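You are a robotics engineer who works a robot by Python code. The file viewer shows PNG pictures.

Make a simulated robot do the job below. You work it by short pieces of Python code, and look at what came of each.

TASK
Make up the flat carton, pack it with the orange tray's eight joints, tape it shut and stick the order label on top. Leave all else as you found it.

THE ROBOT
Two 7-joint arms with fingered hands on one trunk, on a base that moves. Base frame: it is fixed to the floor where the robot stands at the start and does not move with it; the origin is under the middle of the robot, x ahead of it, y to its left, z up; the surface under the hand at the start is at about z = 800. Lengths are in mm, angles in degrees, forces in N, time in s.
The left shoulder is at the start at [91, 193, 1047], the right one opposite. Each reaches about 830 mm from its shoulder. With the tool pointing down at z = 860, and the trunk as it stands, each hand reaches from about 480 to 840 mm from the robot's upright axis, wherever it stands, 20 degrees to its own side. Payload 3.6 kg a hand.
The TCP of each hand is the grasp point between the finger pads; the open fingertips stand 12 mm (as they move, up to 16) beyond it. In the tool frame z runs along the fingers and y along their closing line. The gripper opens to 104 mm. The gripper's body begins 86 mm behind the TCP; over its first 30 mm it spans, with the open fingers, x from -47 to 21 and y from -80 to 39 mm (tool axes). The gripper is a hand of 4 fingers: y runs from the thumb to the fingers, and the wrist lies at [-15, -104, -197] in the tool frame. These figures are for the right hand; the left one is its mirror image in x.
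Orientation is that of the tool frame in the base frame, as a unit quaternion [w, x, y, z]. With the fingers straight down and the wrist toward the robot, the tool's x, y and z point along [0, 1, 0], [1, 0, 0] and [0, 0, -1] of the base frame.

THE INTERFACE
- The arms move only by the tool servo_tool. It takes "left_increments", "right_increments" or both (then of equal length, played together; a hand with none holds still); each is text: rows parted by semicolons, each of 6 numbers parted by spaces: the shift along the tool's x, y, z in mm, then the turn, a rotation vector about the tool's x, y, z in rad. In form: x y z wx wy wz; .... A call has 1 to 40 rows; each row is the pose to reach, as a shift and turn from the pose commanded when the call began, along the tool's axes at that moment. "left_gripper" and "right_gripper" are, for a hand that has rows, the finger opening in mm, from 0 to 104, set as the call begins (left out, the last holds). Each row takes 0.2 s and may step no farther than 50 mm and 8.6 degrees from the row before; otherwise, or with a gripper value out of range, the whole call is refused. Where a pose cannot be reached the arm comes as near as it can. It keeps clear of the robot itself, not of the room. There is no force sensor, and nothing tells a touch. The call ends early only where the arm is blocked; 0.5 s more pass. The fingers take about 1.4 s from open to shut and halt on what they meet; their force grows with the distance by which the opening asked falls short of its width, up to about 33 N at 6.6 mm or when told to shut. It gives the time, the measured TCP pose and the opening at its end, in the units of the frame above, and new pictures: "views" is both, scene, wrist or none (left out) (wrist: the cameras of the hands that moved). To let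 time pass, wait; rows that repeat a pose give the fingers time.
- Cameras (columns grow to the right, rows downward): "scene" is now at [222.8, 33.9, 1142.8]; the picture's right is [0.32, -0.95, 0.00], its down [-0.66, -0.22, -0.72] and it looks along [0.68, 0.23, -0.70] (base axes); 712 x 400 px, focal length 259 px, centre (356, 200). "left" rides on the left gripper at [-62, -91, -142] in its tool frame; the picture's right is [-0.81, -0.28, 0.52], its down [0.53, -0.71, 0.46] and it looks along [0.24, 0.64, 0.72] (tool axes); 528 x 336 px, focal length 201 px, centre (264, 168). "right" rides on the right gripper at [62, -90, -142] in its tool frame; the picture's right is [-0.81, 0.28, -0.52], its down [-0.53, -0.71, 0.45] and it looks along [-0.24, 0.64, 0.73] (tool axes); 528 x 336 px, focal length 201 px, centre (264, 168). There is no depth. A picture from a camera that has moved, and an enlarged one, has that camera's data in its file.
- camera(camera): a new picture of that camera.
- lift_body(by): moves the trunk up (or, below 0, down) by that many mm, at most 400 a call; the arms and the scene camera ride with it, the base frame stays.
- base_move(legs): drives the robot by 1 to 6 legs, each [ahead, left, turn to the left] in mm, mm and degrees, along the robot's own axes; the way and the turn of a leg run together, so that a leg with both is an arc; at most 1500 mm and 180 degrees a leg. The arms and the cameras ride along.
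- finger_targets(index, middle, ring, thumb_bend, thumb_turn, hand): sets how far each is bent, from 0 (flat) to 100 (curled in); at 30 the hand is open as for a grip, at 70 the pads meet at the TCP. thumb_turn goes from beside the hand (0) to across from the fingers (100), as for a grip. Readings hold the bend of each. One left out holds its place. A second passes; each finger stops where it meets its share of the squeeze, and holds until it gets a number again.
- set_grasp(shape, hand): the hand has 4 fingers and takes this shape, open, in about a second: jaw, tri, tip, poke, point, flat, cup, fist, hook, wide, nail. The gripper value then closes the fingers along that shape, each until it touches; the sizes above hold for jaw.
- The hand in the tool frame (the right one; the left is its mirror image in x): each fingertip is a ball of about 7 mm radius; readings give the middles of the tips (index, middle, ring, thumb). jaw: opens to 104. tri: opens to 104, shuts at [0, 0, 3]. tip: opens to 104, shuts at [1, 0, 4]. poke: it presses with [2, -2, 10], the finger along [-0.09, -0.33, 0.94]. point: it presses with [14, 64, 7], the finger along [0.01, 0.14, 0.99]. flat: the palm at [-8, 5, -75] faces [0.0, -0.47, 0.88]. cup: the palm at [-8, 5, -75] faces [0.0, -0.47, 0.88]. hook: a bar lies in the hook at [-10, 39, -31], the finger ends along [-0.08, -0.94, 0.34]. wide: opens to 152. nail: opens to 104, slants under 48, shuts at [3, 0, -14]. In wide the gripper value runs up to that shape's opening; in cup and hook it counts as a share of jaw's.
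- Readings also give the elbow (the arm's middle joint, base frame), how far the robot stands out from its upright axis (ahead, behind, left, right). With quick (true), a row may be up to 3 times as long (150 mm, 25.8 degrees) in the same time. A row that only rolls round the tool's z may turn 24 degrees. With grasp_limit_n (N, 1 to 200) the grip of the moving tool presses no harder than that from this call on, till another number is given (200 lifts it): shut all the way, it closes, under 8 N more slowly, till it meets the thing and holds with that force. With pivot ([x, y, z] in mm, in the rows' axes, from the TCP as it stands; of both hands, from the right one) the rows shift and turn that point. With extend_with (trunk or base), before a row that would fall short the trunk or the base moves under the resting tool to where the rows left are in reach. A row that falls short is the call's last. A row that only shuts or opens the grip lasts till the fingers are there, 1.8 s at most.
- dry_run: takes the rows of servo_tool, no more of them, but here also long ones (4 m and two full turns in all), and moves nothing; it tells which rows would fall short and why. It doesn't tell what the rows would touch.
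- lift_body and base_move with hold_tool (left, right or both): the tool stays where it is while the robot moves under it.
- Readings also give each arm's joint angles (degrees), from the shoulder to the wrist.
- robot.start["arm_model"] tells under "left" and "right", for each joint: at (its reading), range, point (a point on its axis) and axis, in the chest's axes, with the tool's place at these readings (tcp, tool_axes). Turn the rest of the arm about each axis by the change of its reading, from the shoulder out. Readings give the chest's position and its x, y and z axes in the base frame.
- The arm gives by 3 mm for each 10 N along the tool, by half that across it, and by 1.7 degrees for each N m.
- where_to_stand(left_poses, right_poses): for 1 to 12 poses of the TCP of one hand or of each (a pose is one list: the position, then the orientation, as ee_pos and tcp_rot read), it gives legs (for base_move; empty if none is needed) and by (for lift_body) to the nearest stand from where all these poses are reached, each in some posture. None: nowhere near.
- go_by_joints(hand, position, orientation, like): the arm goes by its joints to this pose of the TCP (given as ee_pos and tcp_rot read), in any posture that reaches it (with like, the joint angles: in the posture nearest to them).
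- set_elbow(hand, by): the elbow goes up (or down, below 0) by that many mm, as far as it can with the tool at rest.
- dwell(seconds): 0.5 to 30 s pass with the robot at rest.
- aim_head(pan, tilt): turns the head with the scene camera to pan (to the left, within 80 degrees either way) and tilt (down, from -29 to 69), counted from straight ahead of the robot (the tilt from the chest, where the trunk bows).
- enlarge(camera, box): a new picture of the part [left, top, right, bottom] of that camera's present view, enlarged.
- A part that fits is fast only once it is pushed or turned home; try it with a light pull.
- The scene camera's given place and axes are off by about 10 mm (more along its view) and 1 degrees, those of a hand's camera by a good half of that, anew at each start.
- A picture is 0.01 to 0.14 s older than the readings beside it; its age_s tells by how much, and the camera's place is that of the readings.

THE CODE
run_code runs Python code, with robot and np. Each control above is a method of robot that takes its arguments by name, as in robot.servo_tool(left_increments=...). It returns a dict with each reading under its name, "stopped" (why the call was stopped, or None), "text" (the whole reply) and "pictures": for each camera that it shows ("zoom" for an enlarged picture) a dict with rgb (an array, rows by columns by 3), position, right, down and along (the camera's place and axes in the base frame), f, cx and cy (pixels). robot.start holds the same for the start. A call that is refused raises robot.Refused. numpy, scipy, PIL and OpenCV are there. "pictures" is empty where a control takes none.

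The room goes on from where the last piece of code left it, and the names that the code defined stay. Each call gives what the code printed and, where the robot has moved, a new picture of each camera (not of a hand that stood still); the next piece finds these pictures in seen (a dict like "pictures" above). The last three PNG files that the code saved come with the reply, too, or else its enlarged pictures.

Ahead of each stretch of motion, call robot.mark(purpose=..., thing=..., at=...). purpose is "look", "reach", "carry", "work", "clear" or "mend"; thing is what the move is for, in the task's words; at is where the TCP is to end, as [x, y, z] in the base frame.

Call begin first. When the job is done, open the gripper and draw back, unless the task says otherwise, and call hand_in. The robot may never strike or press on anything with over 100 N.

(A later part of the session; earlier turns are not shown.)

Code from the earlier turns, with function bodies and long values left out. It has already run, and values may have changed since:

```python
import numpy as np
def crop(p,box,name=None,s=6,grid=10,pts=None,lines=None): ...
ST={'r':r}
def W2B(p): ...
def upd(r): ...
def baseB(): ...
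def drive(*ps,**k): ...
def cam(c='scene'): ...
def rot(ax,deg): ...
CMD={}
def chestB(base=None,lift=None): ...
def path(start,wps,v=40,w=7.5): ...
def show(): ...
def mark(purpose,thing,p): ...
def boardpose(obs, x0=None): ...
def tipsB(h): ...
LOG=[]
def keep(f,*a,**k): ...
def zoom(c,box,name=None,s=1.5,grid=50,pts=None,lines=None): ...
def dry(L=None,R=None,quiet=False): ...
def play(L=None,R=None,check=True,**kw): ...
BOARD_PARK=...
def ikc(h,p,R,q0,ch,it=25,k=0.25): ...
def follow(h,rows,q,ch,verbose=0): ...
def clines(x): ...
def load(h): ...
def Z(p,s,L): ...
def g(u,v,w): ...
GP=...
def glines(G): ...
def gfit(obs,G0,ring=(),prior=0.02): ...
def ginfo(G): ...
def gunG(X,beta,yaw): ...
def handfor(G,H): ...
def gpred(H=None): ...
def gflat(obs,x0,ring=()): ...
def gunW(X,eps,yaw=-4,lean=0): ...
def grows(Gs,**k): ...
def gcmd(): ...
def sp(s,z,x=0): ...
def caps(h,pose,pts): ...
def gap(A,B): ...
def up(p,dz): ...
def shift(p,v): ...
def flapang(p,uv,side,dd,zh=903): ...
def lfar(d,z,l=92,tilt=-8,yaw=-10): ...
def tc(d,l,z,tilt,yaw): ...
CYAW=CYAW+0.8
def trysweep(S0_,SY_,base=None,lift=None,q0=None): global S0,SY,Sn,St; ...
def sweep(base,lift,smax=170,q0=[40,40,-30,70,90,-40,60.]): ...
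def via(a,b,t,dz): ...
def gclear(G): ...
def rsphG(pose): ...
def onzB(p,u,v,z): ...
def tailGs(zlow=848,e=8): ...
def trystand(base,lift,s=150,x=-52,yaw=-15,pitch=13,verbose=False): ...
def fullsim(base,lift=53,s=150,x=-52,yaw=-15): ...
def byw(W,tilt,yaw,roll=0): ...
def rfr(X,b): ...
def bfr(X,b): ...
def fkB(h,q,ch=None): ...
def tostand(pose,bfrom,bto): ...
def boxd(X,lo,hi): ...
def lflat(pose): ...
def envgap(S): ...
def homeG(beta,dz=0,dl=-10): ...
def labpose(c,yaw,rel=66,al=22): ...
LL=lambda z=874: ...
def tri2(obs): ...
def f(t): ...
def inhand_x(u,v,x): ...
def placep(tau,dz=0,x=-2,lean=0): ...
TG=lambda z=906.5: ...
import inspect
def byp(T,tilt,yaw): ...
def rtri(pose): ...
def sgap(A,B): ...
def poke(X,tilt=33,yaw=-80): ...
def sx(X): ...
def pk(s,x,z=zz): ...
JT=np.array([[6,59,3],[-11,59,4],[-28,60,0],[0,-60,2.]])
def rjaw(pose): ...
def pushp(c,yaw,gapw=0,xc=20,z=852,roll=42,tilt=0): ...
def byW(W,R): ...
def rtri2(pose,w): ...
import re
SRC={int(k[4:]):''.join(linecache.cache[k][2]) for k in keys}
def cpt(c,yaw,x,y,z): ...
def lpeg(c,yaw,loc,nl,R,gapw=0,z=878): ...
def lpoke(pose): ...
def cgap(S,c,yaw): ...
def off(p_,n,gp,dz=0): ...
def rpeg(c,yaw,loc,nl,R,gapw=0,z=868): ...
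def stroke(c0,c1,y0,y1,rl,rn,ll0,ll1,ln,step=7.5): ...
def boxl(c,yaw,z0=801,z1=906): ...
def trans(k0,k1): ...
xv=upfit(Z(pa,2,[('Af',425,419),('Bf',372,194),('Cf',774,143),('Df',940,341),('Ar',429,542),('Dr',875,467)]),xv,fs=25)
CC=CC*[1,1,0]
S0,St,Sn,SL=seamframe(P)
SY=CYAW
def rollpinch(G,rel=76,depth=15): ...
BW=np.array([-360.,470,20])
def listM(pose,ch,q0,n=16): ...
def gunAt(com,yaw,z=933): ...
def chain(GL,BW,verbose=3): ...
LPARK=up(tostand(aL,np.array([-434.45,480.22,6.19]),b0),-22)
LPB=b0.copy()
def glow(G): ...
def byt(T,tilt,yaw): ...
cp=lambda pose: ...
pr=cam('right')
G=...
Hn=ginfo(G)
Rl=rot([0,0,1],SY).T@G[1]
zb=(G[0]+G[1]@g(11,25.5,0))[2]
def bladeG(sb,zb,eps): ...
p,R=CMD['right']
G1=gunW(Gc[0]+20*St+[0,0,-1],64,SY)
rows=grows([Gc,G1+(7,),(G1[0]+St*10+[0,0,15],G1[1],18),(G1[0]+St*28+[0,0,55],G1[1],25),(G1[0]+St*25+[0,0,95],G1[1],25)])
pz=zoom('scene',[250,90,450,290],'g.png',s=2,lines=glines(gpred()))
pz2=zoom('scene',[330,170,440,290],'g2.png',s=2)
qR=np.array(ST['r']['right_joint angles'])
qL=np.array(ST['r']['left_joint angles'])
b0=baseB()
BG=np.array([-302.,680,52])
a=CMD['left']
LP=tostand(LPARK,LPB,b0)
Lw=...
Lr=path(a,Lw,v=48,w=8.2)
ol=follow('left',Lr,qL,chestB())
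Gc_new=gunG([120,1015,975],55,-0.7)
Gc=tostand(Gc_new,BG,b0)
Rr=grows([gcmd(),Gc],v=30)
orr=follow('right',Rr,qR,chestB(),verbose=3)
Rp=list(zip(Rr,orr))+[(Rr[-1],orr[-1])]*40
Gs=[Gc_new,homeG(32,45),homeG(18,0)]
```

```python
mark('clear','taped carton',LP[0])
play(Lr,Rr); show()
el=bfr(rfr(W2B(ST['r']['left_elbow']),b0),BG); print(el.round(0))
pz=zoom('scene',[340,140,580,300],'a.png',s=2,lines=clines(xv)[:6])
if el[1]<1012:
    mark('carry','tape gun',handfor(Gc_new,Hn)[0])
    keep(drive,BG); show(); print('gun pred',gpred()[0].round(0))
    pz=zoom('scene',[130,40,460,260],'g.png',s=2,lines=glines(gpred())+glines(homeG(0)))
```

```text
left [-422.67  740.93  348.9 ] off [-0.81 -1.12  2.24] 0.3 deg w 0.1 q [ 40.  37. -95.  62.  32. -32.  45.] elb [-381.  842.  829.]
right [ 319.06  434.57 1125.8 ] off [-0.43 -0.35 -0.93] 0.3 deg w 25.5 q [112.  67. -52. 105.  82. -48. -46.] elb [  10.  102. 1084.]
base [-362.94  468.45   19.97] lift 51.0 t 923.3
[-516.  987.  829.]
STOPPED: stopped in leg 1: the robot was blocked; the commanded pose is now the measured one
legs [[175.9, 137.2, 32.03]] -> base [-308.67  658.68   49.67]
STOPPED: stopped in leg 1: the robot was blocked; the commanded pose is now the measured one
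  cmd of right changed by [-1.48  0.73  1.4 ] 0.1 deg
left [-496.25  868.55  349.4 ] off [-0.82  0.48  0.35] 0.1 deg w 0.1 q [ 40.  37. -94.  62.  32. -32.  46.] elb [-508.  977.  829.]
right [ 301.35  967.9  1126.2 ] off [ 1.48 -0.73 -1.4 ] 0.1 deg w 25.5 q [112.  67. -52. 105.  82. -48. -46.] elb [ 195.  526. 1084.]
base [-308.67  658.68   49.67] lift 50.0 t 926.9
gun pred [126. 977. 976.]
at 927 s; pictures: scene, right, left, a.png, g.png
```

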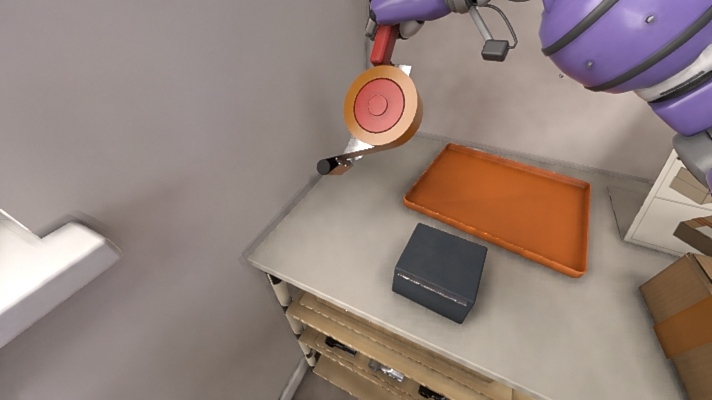

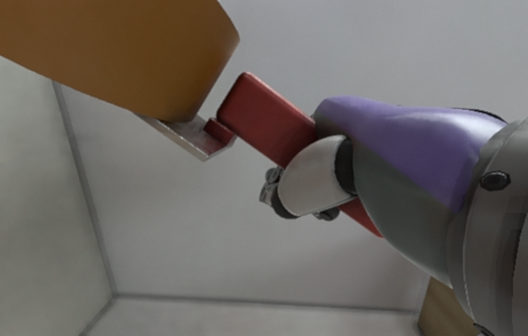

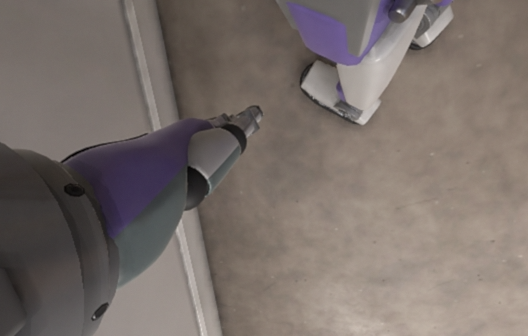

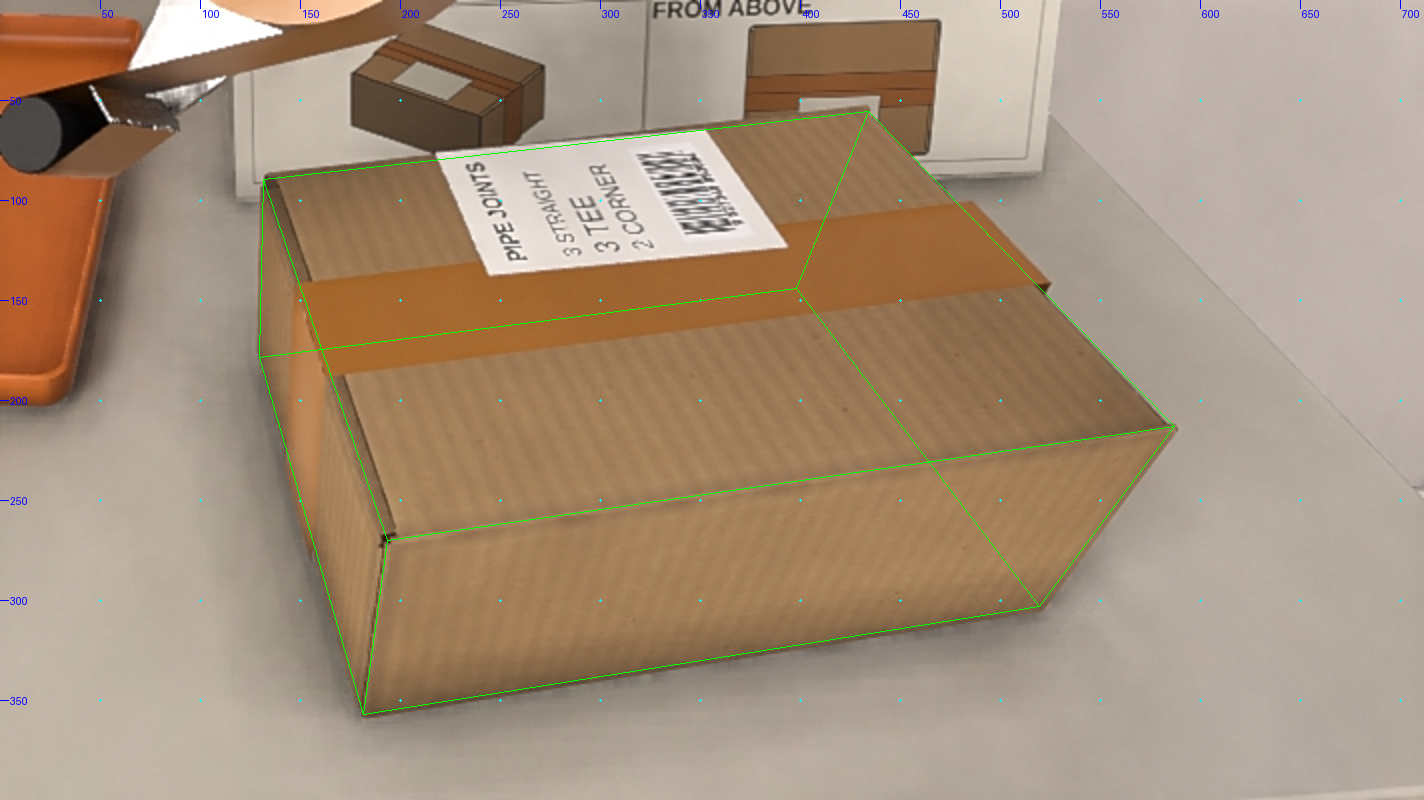

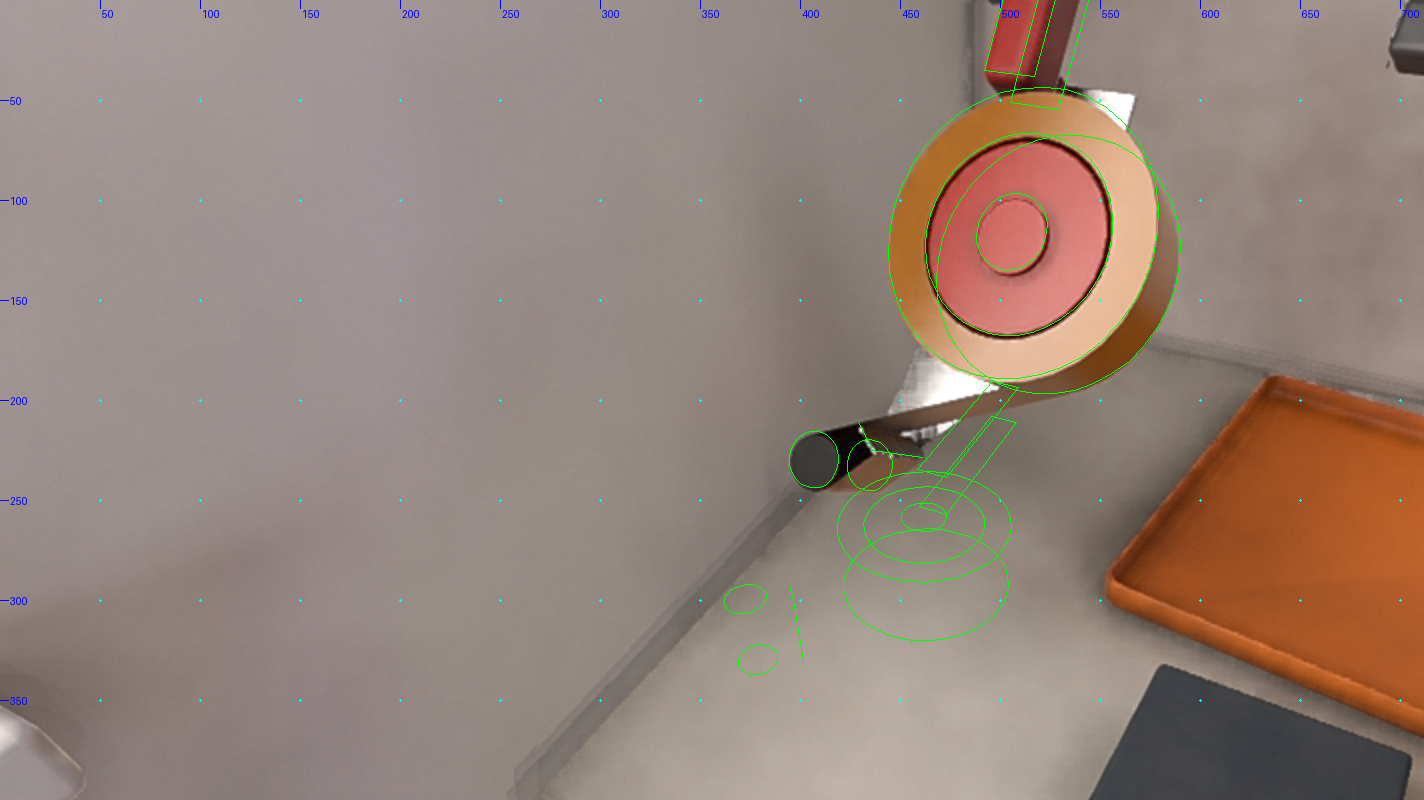

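```python
print(ST['r']['text'][:900]); print(ST['r'].get('stands out'))
def homeG(beta,dz=0,dl=-12):
    G=gunG([0,0,0],beta,-0.7); return np.array([119,1067+dl,801.5+dz])-G[1]@g(-12,0,-26),G[1]
Gs=[gcmd(),homeG(32,45),homeG(18.5,14)+(14,),homeG(18,0)+(5,),homeG(15,0)]
rows=grows(Gs,v=30); qR=np.array(ST['r']['right_joint angles'])
for lf_ in (50,0): 
    o=follow('right',rows,qR,chestB(baseB(),lf_)); print(lf_,o[-1][0].round(0),max(x[1] for x in o),np.linalg.norm(o[-1][3][1]-o[-1][3][5]))
dry(None,rows)
pl=cam('left'); crop(pl,(0,0,528,336),'l.png',2,50)
```

```text
time_s: 926.9
left_ee_pos: [135.8, 412.5, 349.4]
left_tcp_rot: [-0.271, 0.581, 0.694, -0.327]
left_grip_width: 0.1
left_shape: flat
left_bend: [0.0, 0.0, 0.0, 70.0, 0.0]
left_fingertips: [[-11.3, 95.9, -24.4], [10.9, 106.0, -19.1], [31.7, 97.6, -24.3], [-39.8, 56.3, -47.0]]
left_joint angles: [39.5, 37.0, -94.5, 62.0, 32.0, -32.5, 45.5]
left_elbow: [161.5, 518.8, 829.3]
right_ee_pos: [919.9, 235.8, 1126.2]
right_tcp_rot: [0.446, -0.038, 0.882, 0.147]
right_grip_width: 25.5
right_shape: fingers
right_bend: [94.0, 97.0, 94.0, 79.0, 96.0]
right_fingertips: [[6.8, -10.2, -46.9], [-7.7, -16.0, -51.1], [-21.8, -16.9, -51.7], [5.2, 12.8, -14.3]]
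right_joint angles: [112.4, 67.3, -51.7, 105.3, 81.7, -47.5, -46.2]
right_elbow: [669.8, -143.8, 1084.3]
trunk travel left (down, up): [-325.0, 211.0]
robot x, y, heading: [241.2, 151.5, 29.8]
stands out: [634.0, 279.0, 422.0, 545.0]
chest position: [29
[634.0, 279.0, 422.0, 545.0]
50 [ 86.  36. -38.  48. 115. -49. -88.] 0.086732751321209 571.8977922121344
0 [ 91.  42. -40.  59. 112. -48. -76.] 0.06054017692055056 550.4451590986505
every row is in reach
at 927 s; pictures: scene, l.png
```

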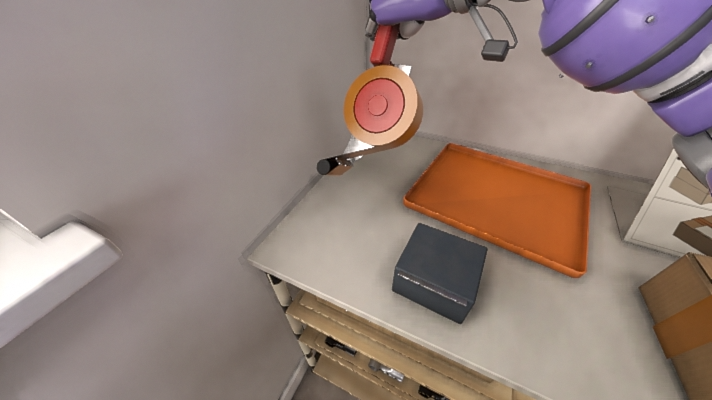

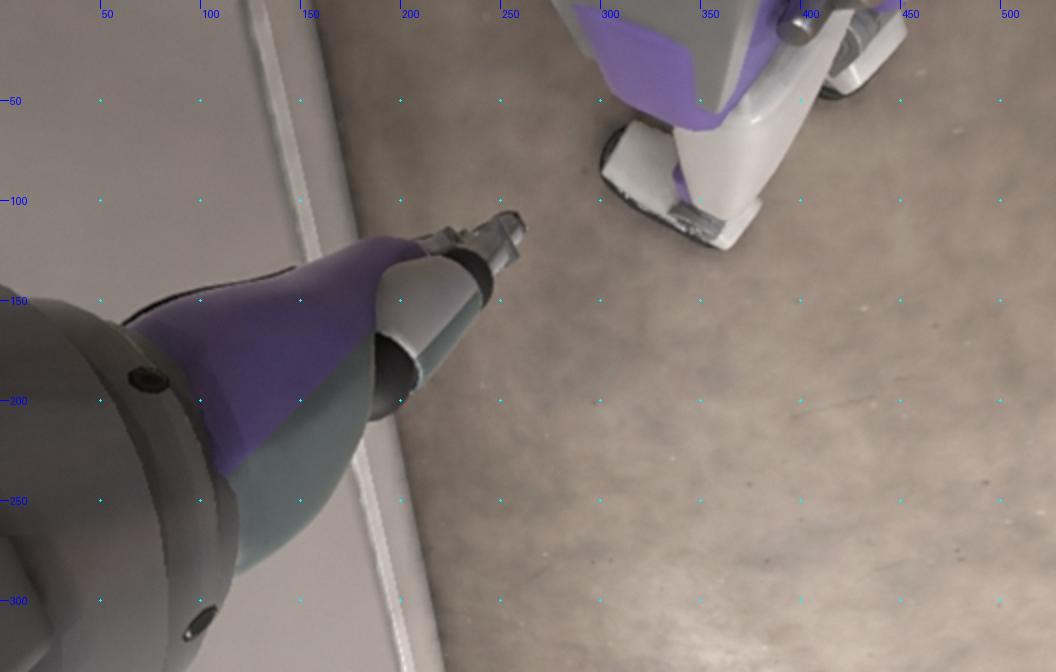

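```python
def homeG(beta,dz=0,dl=-9):
    G=gunG([0,0,0],beta,-0.7); return np.array([121,1067+dl,801.5+dz])-G[1]@g(-12,0,-26),G[1]
Gs=[gcmd(),homeG(32,45),homeG(18.5,14)+(14,),homeG(18,0)+(5,)]
rows=grows(Gs,v=30)
mark('carry','tape gun',rows[-1][0])
play(None,rows); show(); print(load('right'),ST['r']['right_bend'],tipsB('right').round(0).tolist())
pz=zoom('scene',[270,110,450,250],'g.png',s=2,lines=glines(gpred())+glines(gunG([133,1067,828],0,-0.7))[:1])
```

```text
left [-496.15  868.58  349.4 ] off [-0.73  0.51  0.35] 0.1 deg w 0.1 q [ 40.  38. -94.  63.  32. -33.  46.] elb [-512.  978.  828.]
right [ 355.94 1056.    845.3 ] off [ 1.04  0.19 -0.91] 0.4 deg w 25.5 q [ 89.  40. -44.  53. 117. -46. -86.] elb [177. 648. 964.]
base [-308.67  658.68   49.67] lift 50.0 t 930.0
[-0.1   0.22  0.02] [94.0, 97.0, 94.0, 79.0, 96.0] [[346.0, 1020.0, 876.0], [360.0, 1015.0, 881.0], [374.0, 1018.0, 886.0], [345.0, 1057.0, 862.0]]
at 930 s; pictures: scene, right, g.png
```

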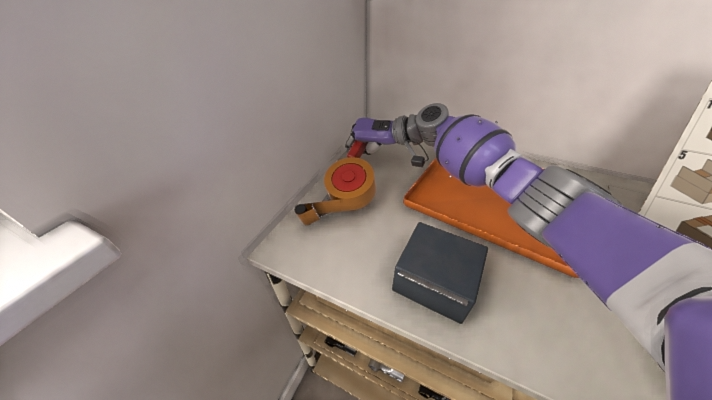

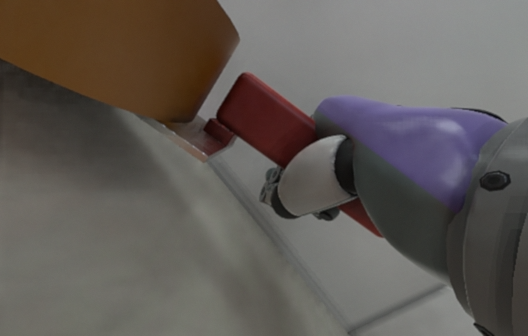

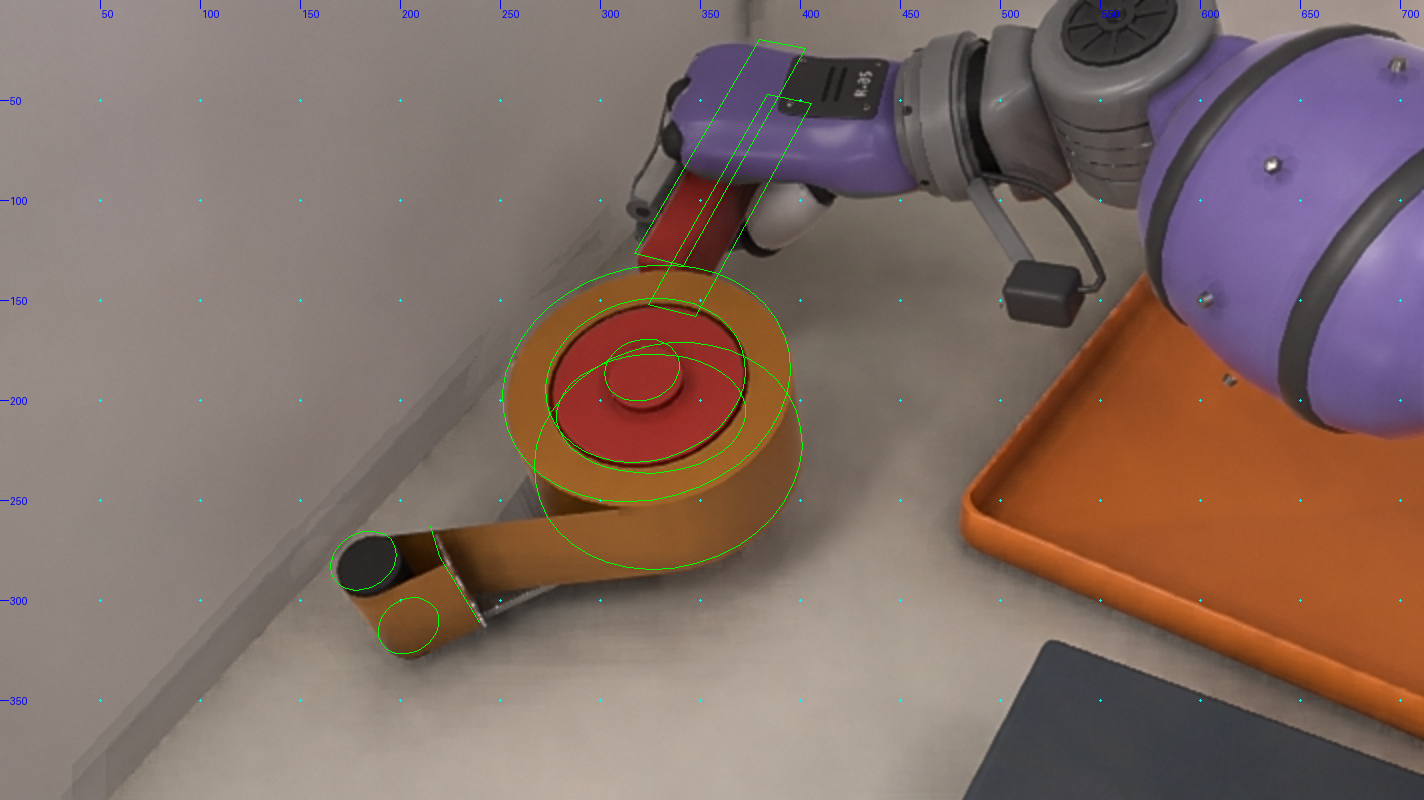

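```python
upd(robot.finger_targets(thumb_bend=0,hand='right')); print(ST['r']['right_bend'],tipsB('right').round(0).tolist())
zt=tipsB('right')[3,2]-7; db=float(np.clip((zt-803)/4.3,0,3.5)); print('thumb bottom',zt,'lower by deg',db)
play(None,grows([gcmd(),homeG(18-db,-0.5)],v=4,w=1.5)); print(ST['r']['right_bend'],tipsB('right').round(0).tolist())
upd(robot.finger_targets(index=80,middle=80,ring=80,hand='right')); print(ST['r']['right_bend'],tipsB('right').round(0).tolist())
pz=zoom('scene',[270,110,450,250],'g.png',s=2,lines=glines(gunG([133,1058,828],0,-0.7)))
pr=cam('right'); crop(pr,(0,0,528,336),'r.png',2,50)
```

```text
[95.0, 97.0, 94.0, 7.0, 97.0] [[347.0, 1018.0, 877.0], [361.0, 1013.0, 882.0], [374.0, 1016.0, 886.0], [375.0, 994.0, 810.0]]
thumb bottom 803.36010236824 lower by deg 0.08374473679998838
[95.0, 98.0, 94.0, 7.0, 98.0] [[347.0, 1018.0, 877.0], [361.0, 1013.0, 881.0], [375.0, 1016.0, 885.0], [375.0, 994.0, 810.0]]
[87.0, 85.0, 82.0, 13.0, 100.0] [[354.0, 1022.0, 859.0], [365.0, 1029.0, 860.0], [380.0, 1034.0, 867.0], [383.0, 996.0, 815.0]]
at 933 s; pictures: scene, right, g.png, r.png
```

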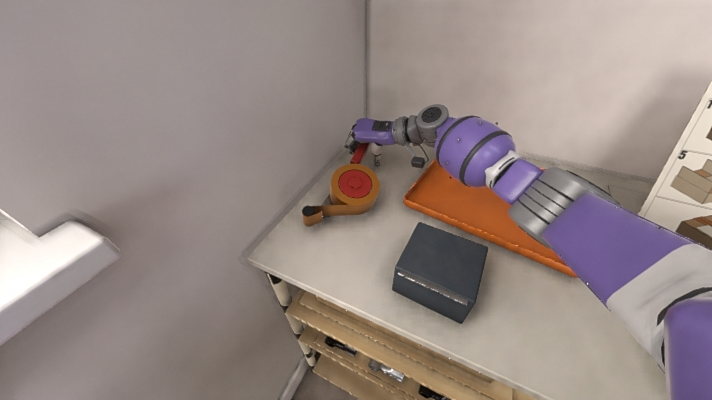

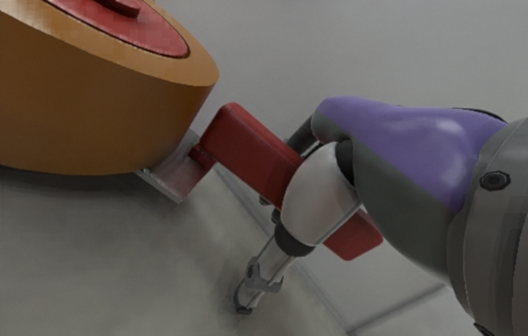

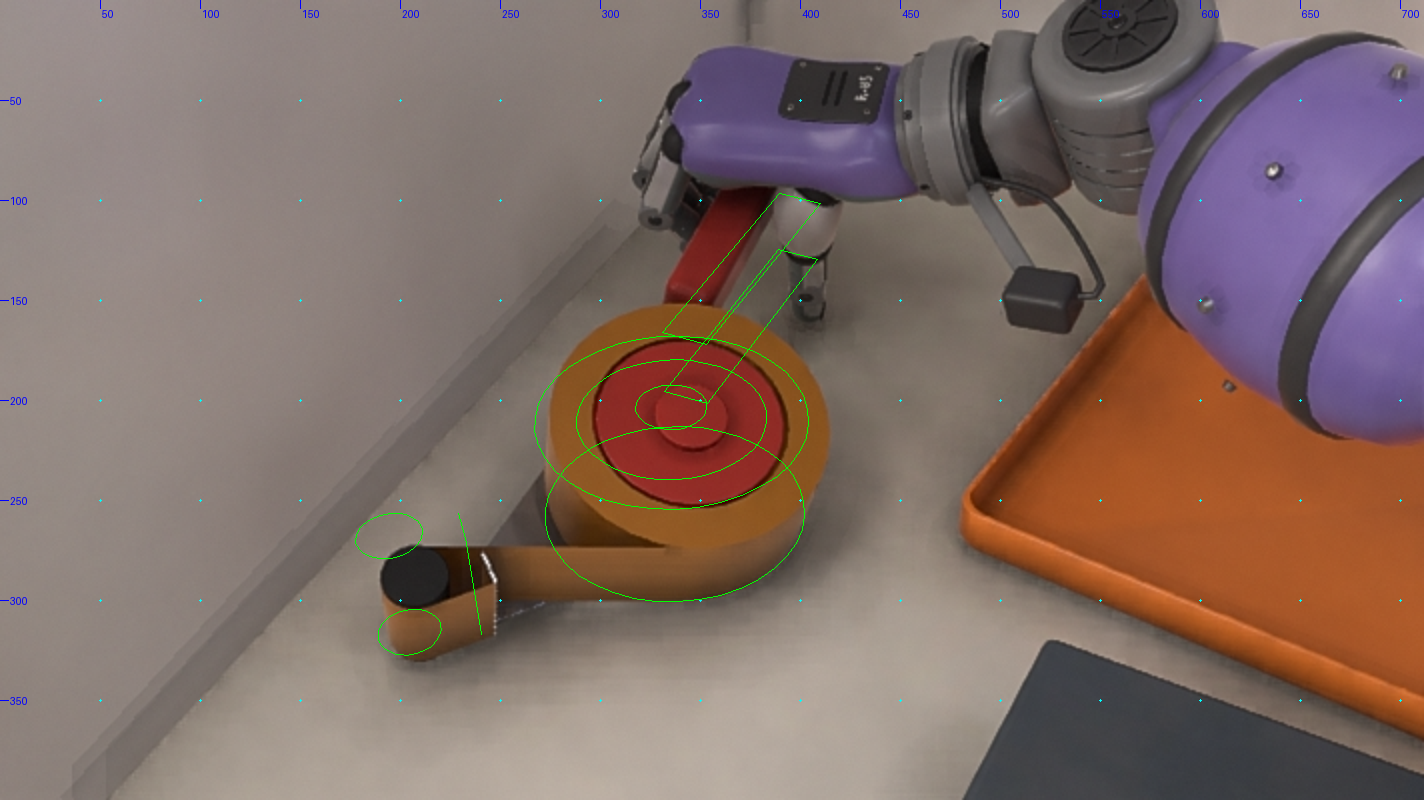

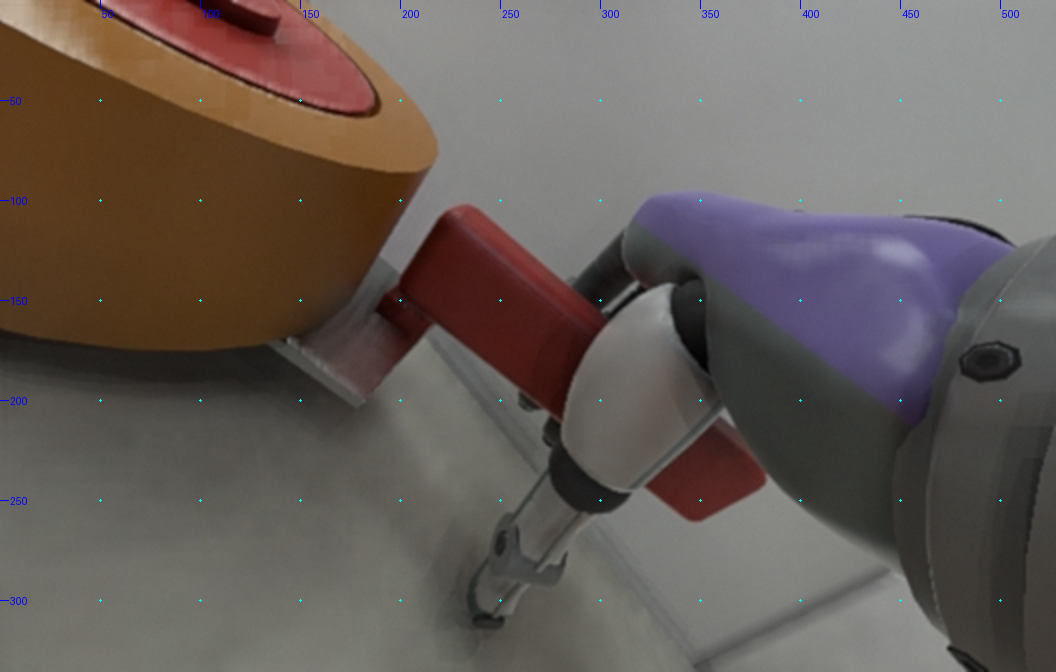

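```python
play(None,[shift(CMD['right'],[0,0,-3]),shift(CMD['right'],[0,0,-6])])
mark('clear','tape gun',CMD['right'][0]+[0,0,110])
upd(robot.finger_targets(index=55,middle=55,ring=55,hand='right')); print(ST['r']['right_bend'],tipsB('right').round(0).tolist())
pr=cam('right'); crop(pr,(0,0,528,336),'r.png',2,50)
pz=zoom('scene',[270,110,450,250],'g.png',s=2,lines=glines(gunG([133,1067,828],0,-0.7)))
```

```text
[55.0, 55.0, 55.0, 0.0, 100.0] [[343.0, 1077.0, 848.0], [359.0, 1081.0, 853.0], [374.0, 1081.0, 862.0], [383.0, 989.0, 808.0]]
at 936 s; pictures: scene, right, r.png, g.png
```

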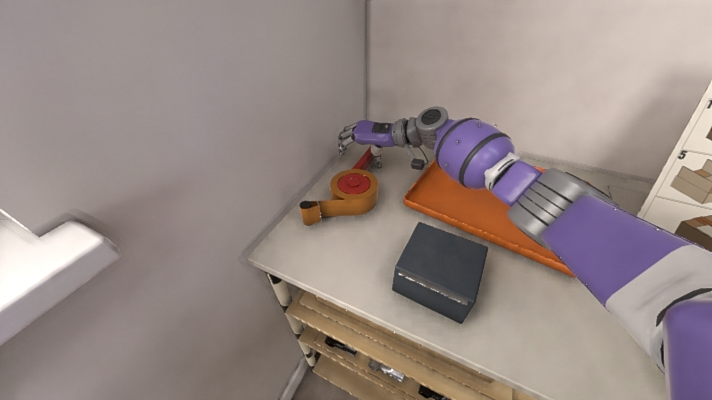

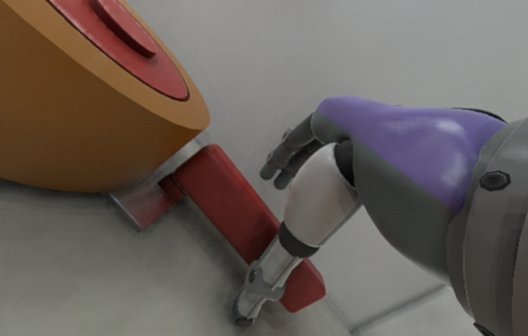

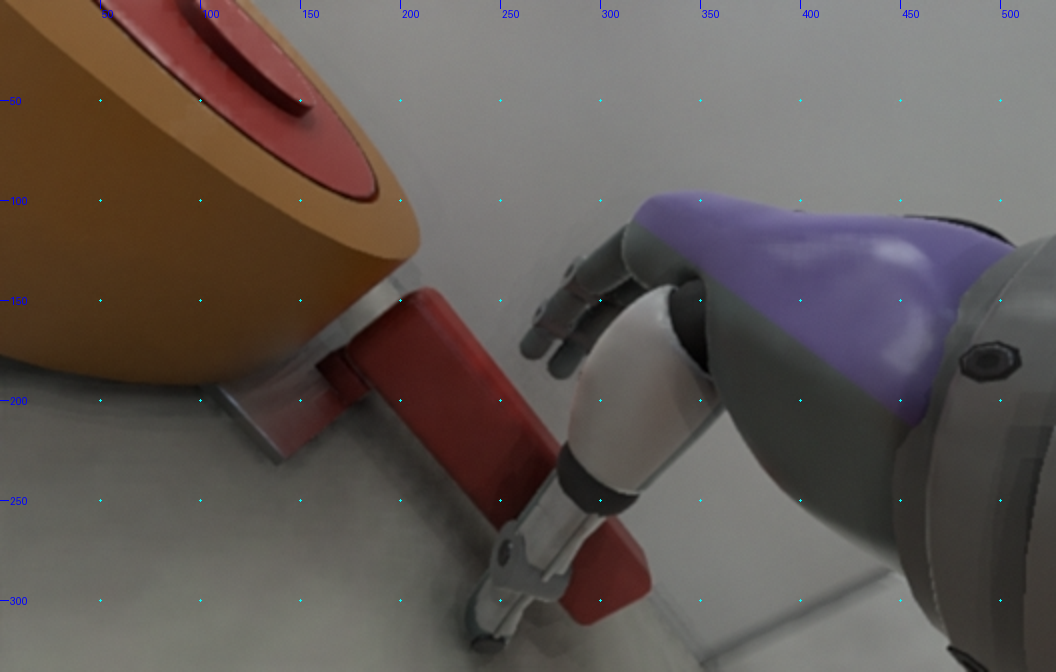

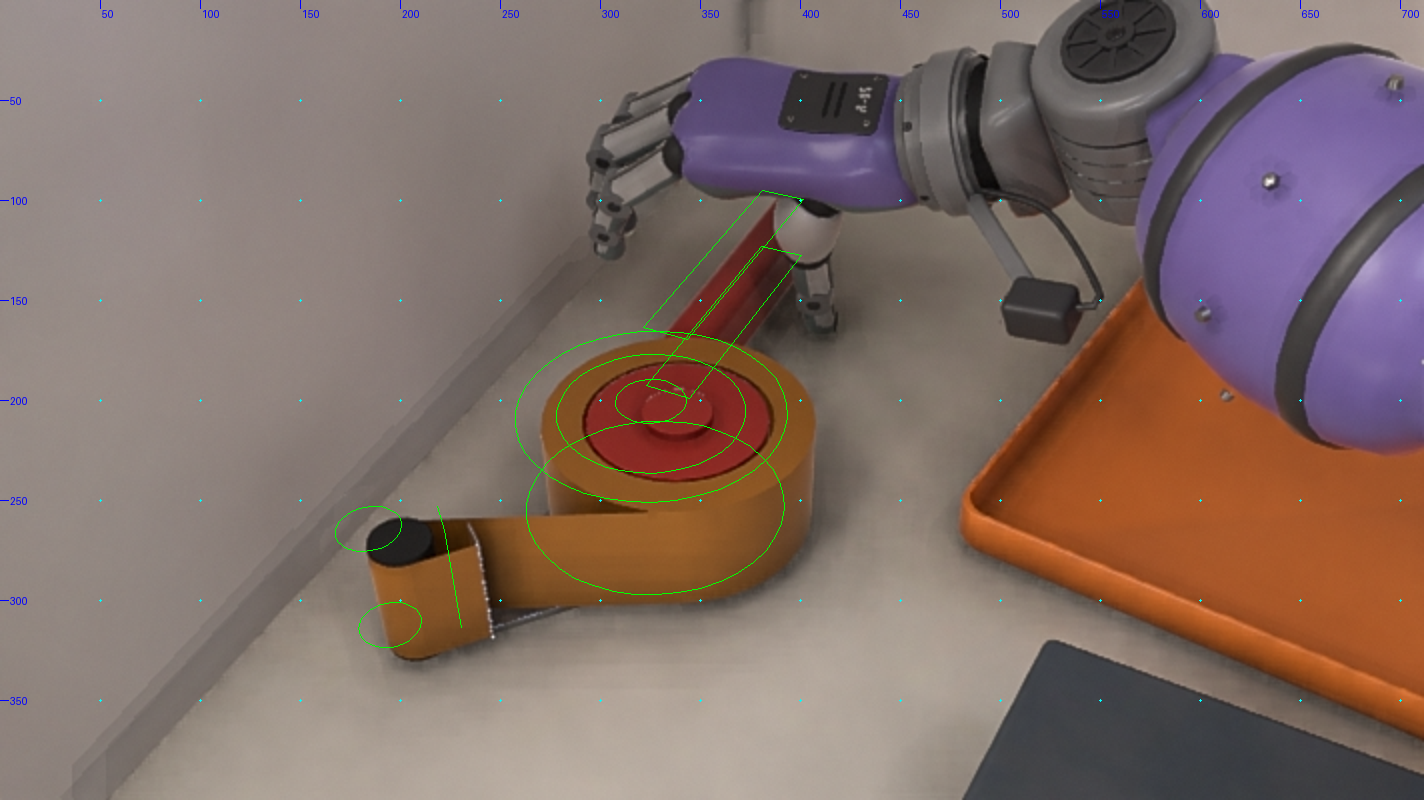

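```python
Gh,xh=gflat(Z(pz,2,[('roller',400,541),('cap',678,412),('bladeT',478,545),('bladeB',494,637)]),[133,1055,-1])
print('gun off home',(Gh[0]+Gh[1]@GP['cap']-(gunG([133,1067,828],0,-0.7)[0]+gunG([133,1067,828],0,-0.7)[1]@GP['cap'])).round(0))
ns=[n_ for n_,s_ in SRC.items() if re.search(r"mark\('\w+','[^']*board",s_)]
print(ns)
for n_ in range(min(ns)-2,max(ns)+2): print('#####',n_); print(SRC[n_].strip()[:1000])
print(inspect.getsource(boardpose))
```

```text
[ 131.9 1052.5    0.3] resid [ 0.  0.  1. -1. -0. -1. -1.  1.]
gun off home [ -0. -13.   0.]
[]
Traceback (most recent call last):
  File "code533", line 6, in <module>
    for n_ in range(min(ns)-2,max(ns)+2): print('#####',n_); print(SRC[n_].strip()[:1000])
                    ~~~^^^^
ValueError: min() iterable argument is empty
at 936 s; pictures: none, as the robot has not moved
```

```python
things={}
for n_,s_ in SRC.items():
    for p_,t in re.findall(r"mark\(\s*(?:purpose=)?'(\w+)',\s*(?:thing=)?'([^']+)'",s_):
        if n_<75: things.setdefault(t,[]).append(n_)
print(things)
print([n_ for n_,s_ in SRC.items() if 'boardpose' in s_ or 'BOARD_' in s_])
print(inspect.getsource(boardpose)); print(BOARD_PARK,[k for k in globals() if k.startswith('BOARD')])
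```

```text
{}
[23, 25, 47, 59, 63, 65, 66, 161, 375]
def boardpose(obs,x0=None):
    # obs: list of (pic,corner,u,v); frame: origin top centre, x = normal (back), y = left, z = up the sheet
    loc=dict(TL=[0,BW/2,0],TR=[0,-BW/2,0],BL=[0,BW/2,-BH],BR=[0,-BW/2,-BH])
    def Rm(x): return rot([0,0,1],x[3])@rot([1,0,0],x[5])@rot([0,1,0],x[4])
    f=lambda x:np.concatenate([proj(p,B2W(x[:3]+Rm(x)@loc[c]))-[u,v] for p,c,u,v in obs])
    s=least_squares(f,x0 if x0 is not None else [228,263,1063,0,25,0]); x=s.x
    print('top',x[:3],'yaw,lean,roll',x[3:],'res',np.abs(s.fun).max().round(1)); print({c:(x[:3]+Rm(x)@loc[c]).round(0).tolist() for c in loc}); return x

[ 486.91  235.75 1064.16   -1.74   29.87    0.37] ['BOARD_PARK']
at 936 s; pictures: none, as the robot has not moved
```

```python
BWK=BW.copy()
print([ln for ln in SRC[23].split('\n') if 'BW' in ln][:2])
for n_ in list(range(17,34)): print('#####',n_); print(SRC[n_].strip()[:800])
for t in LOG:
    d={ln.split(':')[0]:ln.split(':',1)[1] for ln in t.split('\n') if ':' in ln}
    ts=float(d['time_s'])
    if ts<135 and 'right_joint angles' in d and float(d['right_grip_width'])<60: print(round(ts),W2B(eval(d['right_ee_pos'])).round(0),np.round(eval(d['right_joint angles'])).astype(int).tolist(),d['right_grip_width'])
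```

```text
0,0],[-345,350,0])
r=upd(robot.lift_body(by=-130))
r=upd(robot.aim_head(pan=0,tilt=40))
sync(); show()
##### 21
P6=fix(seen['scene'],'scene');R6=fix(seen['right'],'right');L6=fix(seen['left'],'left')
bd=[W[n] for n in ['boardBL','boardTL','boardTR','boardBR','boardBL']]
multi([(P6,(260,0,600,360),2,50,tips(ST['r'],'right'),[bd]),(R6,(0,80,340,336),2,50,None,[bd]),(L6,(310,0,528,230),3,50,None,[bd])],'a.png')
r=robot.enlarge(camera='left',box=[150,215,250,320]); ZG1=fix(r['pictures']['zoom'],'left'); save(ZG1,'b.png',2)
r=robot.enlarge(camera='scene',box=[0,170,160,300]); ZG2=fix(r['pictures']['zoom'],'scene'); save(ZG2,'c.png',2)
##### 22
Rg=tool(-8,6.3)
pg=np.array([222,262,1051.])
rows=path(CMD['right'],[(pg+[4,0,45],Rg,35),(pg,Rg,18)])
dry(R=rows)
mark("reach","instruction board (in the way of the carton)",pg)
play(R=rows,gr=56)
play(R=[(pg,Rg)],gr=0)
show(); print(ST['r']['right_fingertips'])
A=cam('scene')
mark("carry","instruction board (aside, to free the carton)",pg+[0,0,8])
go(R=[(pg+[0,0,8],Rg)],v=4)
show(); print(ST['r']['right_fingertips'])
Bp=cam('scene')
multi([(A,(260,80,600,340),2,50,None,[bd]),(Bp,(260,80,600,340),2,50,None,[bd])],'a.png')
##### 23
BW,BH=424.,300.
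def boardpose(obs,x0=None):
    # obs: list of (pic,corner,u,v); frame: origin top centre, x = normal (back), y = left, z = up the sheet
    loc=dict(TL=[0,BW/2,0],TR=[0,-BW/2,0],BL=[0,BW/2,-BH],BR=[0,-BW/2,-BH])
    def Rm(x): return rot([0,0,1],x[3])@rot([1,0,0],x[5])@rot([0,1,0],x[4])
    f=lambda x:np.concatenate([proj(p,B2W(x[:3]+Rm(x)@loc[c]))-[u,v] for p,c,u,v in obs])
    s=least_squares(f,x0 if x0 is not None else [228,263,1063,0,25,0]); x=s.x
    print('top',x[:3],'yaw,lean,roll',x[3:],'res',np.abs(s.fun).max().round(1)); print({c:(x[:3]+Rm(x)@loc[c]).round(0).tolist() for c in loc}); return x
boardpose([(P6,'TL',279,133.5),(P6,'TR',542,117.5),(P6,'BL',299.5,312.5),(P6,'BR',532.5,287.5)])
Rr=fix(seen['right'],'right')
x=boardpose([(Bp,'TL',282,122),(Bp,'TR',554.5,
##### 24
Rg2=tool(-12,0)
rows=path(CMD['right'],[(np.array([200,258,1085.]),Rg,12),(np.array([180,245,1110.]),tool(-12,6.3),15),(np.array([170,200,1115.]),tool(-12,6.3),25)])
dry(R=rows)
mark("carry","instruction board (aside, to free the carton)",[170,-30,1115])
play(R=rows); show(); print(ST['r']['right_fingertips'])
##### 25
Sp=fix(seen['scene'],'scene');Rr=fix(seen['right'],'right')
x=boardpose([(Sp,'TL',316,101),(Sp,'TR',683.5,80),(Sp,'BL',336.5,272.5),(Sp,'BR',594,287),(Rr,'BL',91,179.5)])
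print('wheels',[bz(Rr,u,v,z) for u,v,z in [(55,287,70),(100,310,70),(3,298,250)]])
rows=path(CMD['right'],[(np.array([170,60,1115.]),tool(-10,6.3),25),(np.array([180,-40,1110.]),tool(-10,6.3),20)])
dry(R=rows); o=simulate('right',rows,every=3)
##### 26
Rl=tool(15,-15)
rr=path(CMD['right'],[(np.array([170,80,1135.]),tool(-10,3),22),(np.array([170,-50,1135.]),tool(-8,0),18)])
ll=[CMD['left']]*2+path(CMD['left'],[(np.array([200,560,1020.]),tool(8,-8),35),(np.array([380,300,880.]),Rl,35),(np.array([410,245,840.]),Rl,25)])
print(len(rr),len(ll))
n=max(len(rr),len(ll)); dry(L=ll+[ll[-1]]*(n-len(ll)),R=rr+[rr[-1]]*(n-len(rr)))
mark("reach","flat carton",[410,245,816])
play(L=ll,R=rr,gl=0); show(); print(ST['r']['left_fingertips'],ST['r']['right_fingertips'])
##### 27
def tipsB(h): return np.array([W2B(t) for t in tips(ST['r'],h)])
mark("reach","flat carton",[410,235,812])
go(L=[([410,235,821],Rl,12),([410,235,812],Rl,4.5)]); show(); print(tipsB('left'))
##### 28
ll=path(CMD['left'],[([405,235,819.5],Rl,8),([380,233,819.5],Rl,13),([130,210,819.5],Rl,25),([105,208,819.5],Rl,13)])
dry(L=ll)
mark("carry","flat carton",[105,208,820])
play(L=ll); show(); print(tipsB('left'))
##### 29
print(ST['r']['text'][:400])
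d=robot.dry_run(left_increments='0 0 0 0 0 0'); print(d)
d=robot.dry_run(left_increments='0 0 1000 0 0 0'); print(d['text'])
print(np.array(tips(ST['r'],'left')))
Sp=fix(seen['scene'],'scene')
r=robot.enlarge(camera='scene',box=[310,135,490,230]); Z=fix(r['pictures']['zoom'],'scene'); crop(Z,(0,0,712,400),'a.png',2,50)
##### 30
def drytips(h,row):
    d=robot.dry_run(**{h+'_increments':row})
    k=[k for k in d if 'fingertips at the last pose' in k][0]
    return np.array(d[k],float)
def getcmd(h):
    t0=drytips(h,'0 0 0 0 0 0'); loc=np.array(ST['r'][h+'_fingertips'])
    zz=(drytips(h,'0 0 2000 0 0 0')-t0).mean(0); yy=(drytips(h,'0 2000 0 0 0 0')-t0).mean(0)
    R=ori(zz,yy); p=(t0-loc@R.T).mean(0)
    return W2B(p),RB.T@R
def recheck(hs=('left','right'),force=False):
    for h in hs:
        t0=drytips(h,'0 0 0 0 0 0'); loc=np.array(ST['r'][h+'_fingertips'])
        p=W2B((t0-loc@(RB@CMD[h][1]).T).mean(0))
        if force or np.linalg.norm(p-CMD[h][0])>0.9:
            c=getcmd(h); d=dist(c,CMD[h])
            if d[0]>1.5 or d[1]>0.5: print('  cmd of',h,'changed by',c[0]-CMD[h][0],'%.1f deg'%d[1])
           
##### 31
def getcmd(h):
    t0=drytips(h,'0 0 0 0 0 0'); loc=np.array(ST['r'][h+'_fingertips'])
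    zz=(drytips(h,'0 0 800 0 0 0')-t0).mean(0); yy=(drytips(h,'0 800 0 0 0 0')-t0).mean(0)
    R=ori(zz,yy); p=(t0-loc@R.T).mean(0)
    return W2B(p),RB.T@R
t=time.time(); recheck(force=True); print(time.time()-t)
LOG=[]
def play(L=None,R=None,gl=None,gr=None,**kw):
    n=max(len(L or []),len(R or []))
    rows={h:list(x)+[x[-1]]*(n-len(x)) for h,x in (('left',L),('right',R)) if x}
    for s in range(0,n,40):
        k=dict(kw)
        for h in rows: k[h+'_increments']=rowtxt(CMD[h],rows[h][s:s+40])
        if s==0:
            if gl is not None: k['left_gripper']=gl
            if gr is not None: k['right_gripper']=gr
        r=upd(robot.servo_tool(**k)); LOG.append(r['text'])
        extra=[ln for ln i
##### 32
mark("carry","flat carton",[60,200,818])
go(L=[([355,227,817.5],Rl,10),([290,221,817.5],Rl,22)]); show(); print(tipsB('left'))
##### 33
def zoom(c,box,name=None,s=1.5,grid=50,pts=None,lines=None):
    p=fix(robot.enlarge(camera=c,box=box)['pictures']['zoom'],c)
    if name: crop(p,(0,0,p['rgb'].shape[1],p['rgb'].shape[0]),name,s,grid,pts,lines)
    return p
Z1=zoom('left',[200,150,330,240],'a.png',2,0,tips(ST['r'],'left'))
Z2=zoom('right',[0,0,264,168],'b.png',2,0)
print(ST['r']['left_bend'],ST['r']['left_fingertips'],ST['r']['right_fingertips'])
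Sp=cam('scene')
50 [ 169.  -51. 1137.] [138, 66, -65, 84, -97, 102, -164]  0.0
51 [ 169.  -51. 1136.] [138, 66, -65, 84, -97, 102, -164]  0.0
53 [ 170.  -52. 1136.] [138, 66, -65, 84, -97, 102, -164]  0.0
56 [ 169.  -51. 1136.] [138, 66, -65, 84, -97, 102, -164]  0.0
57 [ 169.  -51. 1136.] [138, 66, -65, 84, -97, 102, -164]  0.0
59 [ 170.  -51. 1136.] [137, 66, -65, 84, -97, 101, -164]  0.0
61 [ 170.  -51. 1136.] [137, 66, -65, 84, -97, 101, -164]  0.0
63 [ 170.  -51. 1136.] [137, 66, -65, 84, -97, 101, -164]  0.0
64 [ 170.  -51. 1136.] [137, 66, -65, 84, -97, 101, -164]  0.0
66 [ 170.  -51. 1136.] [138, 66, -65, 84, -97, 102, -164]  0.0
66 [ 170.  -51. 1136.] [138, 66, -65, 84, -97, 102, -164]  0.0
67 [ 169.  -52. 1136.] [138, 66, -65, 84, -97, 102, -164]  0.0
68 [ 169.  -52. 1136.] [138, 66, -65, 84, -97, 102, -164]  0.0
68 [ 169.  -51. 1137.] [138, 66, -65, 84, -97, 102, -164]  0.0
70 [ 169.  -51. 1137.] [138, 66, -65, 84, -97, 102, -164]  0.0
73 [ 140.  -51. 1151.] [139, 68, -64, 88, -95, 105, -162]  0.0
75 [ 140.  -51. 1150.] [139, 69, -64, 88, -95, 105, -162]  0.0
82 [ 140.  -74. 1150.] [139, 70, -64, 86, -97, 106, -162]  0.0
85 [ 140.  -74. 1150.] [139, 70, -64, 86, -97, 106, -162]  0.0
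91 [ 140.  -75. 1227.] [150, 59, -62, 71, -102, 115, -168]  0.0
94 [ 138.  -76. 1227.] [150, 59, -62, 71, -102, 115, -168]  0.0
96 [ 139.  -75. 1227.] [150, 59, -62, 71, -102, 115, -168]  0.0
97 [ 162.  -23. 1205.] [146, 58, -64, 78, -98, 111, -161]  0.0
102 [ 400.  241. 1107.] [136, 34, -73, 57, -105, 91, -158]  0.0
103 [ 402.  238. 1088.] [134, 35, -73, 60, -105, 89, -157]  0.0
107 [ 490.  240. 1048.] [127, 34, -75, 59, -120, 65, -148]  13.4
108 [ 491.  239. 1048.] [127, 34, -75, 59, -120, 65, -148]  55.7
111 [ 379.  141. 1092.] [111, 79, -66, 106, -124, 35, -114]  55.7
at 936 s; pictures: none, as the robot has not moved
```

```python
BW=424.
qR=np.array(ST['r']['right_joint angles']); b0=baseB(); a=CMD['right']
CE=np.array([115.,571,0]); YE=4
def rjaw(pose):
    p,R=pose; S=[(t,7.5) for t in JT]+[([6,60,-22],9),([-28,60,-22],9),([8,42,-52],12),([-28,42,-52],12),([0,-56,-22],10),([0,-48,-45],13),([0,-35,-75],17),([-10,10,-78],30),([-10,-35,-115],32),([-15,-70,-152],33),([64,-97,-149],20),([-15,-104,-197],55)]
    return [(p+R@np.array(v,float),r_) for v,r_ in S]
for b in [(-390,520,5),(-400,470,0),(-370,560,10),(-420,500,-5)]:
  for roll,tilt in [(28,0),(28,10),(38,10),(38,20)]:
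    ch=chestB(np.array(b,float),50)
    pre=pushp(CC,CYAW,gapw=30,z=866,roll=roll,tilt=tilt,xc=15); hi=up(pre,90)
    q0=ikc('right',*hi,np.array([100,70,-60,80,100,-55,0.]),ch,it=8)[0]
    rows=path(hi,[pre,pushp(CC,CYAW,roll=roll,tilt=tilt,z=860,xc=15),pushp(CE,YE,roll=roll,tilt=tilt,z=860,xc=15)],v=25)
    o=follow('right',rows,q0,ch); Q=np.array([x[0] for x in o])
    S=rjaw(rows[-1])
    print(b,roll,tilt,'err %.0f'%max(x[1] for x in o),Q.min(0).round(0),Q.max(0).round(0),'gap',cgap(S[4:],CE,YE),'low',round(min(c[2]-r_ for c,r_ in S)))
```

```text
(-390, 520, 5) 28 0 err 0 [ 86.  63. -65.  84.  51. -55.   0.] [ 94.  83. -58. 123. 114. -38.  77.] gap 8 low 840
(-390, 520, 5) 28 10 err 0 [ 81.  65. -66.  90.  34. -50. -13.] [ 88.  89. -59. 128. 126. -23.  83.] gap 8 low 841
(-390, 520, 5) 38 10 err 0 [ 72.  68. -65.  81.  37. -42. -28.] [ 82.  88. -56. 125. 146. -17.  84.] gap 12 low 841
(-390, 520, 5) 38 20 err 0 [ 23.  57. -62.  84.  30. -37. -43.] [ 81.  91.  -4. 127. 161.  -5.  67.] gap 12 low 831
(-400, 470, 0) 28 0 err 0 [ 91.  46. -69.  88.  46. -61.  14.] [ 99.  71. -60. 117.  99. -44.  79.] gap 8 low 840
(-400, 470, 0) 28 10 err 0 [ 84.  47. -65.  93.  31. -59.  10.] [ 93.  77. -59. 122. 101. -30.  81.] gap 8 low 841
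(-400, 470, 0) 38 10 err 0 [ 77.  50. -64.  86.  35. -46.  -7.] [ 87.  76. -53. 120. 121. -25.  80.] gap 12 low 841
(-400, 470, 0) 38 20 err 0 [ 65.  47. -67.  89.  22. -43. -25.] [ 81.  79. -45. 122. 134. -10.  76.] gap 12 low 831
(-370, 560, 10) 28 0 err 0 [ 83.  82. -72.  82.  53. -53. -16.] [ 91.  96. -63. 130. 133. -29.  78.] gap 8 low 840
(-370, 560, 10) 28 10 err 0 [ 78.  85. -85.  87.  31. -40. -33.] [ 96. 101. -69. 134. 147. -13.  92.] gap 8 low 841
(-370, 560, 10) 38 10 err 0 [  91.   87. -106.   78.   25.  -46.  -41.] [117.  99. -75. 130. 161.  -8. 101.] gap 12 low 841
(-370, 560, 10) 38 20 err 0 [  91.   88. -138.   80.  143.  -41.  -53.] [153. 103. -90. 132. 163.  23. -29.] gap 12 low 831
(-420, 500, -5) 28 0 err 0 [ 94.  41. -69.  73.  52. -61.   6.] [103.  59. -59. 108.  99. -48.  70.] gap 8 low 840
(-420, 500, -5) 28 10 err 0 [ 87.  43. -65.  80.  38. -54.   1.] [ 97.  64. -58. 114. 102. -36.  72.] gap 8 low 841
(-420, 500, -5) 38 10 err 0 [ 82.  45. -62.  72.  44. -50. -11.] [ 93.  62. -50. 111. 116. -31.  69.] gap 12 low 841
(-420, 500, -5) 38 20 err 0 [ 70.  43. -61.  75.  32. -40. -23.] [ 85.  65. -43. 114. 123. -18.  65.] gap 12 low 831
at 936 s; pictures: none, as the robot has not moved
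```

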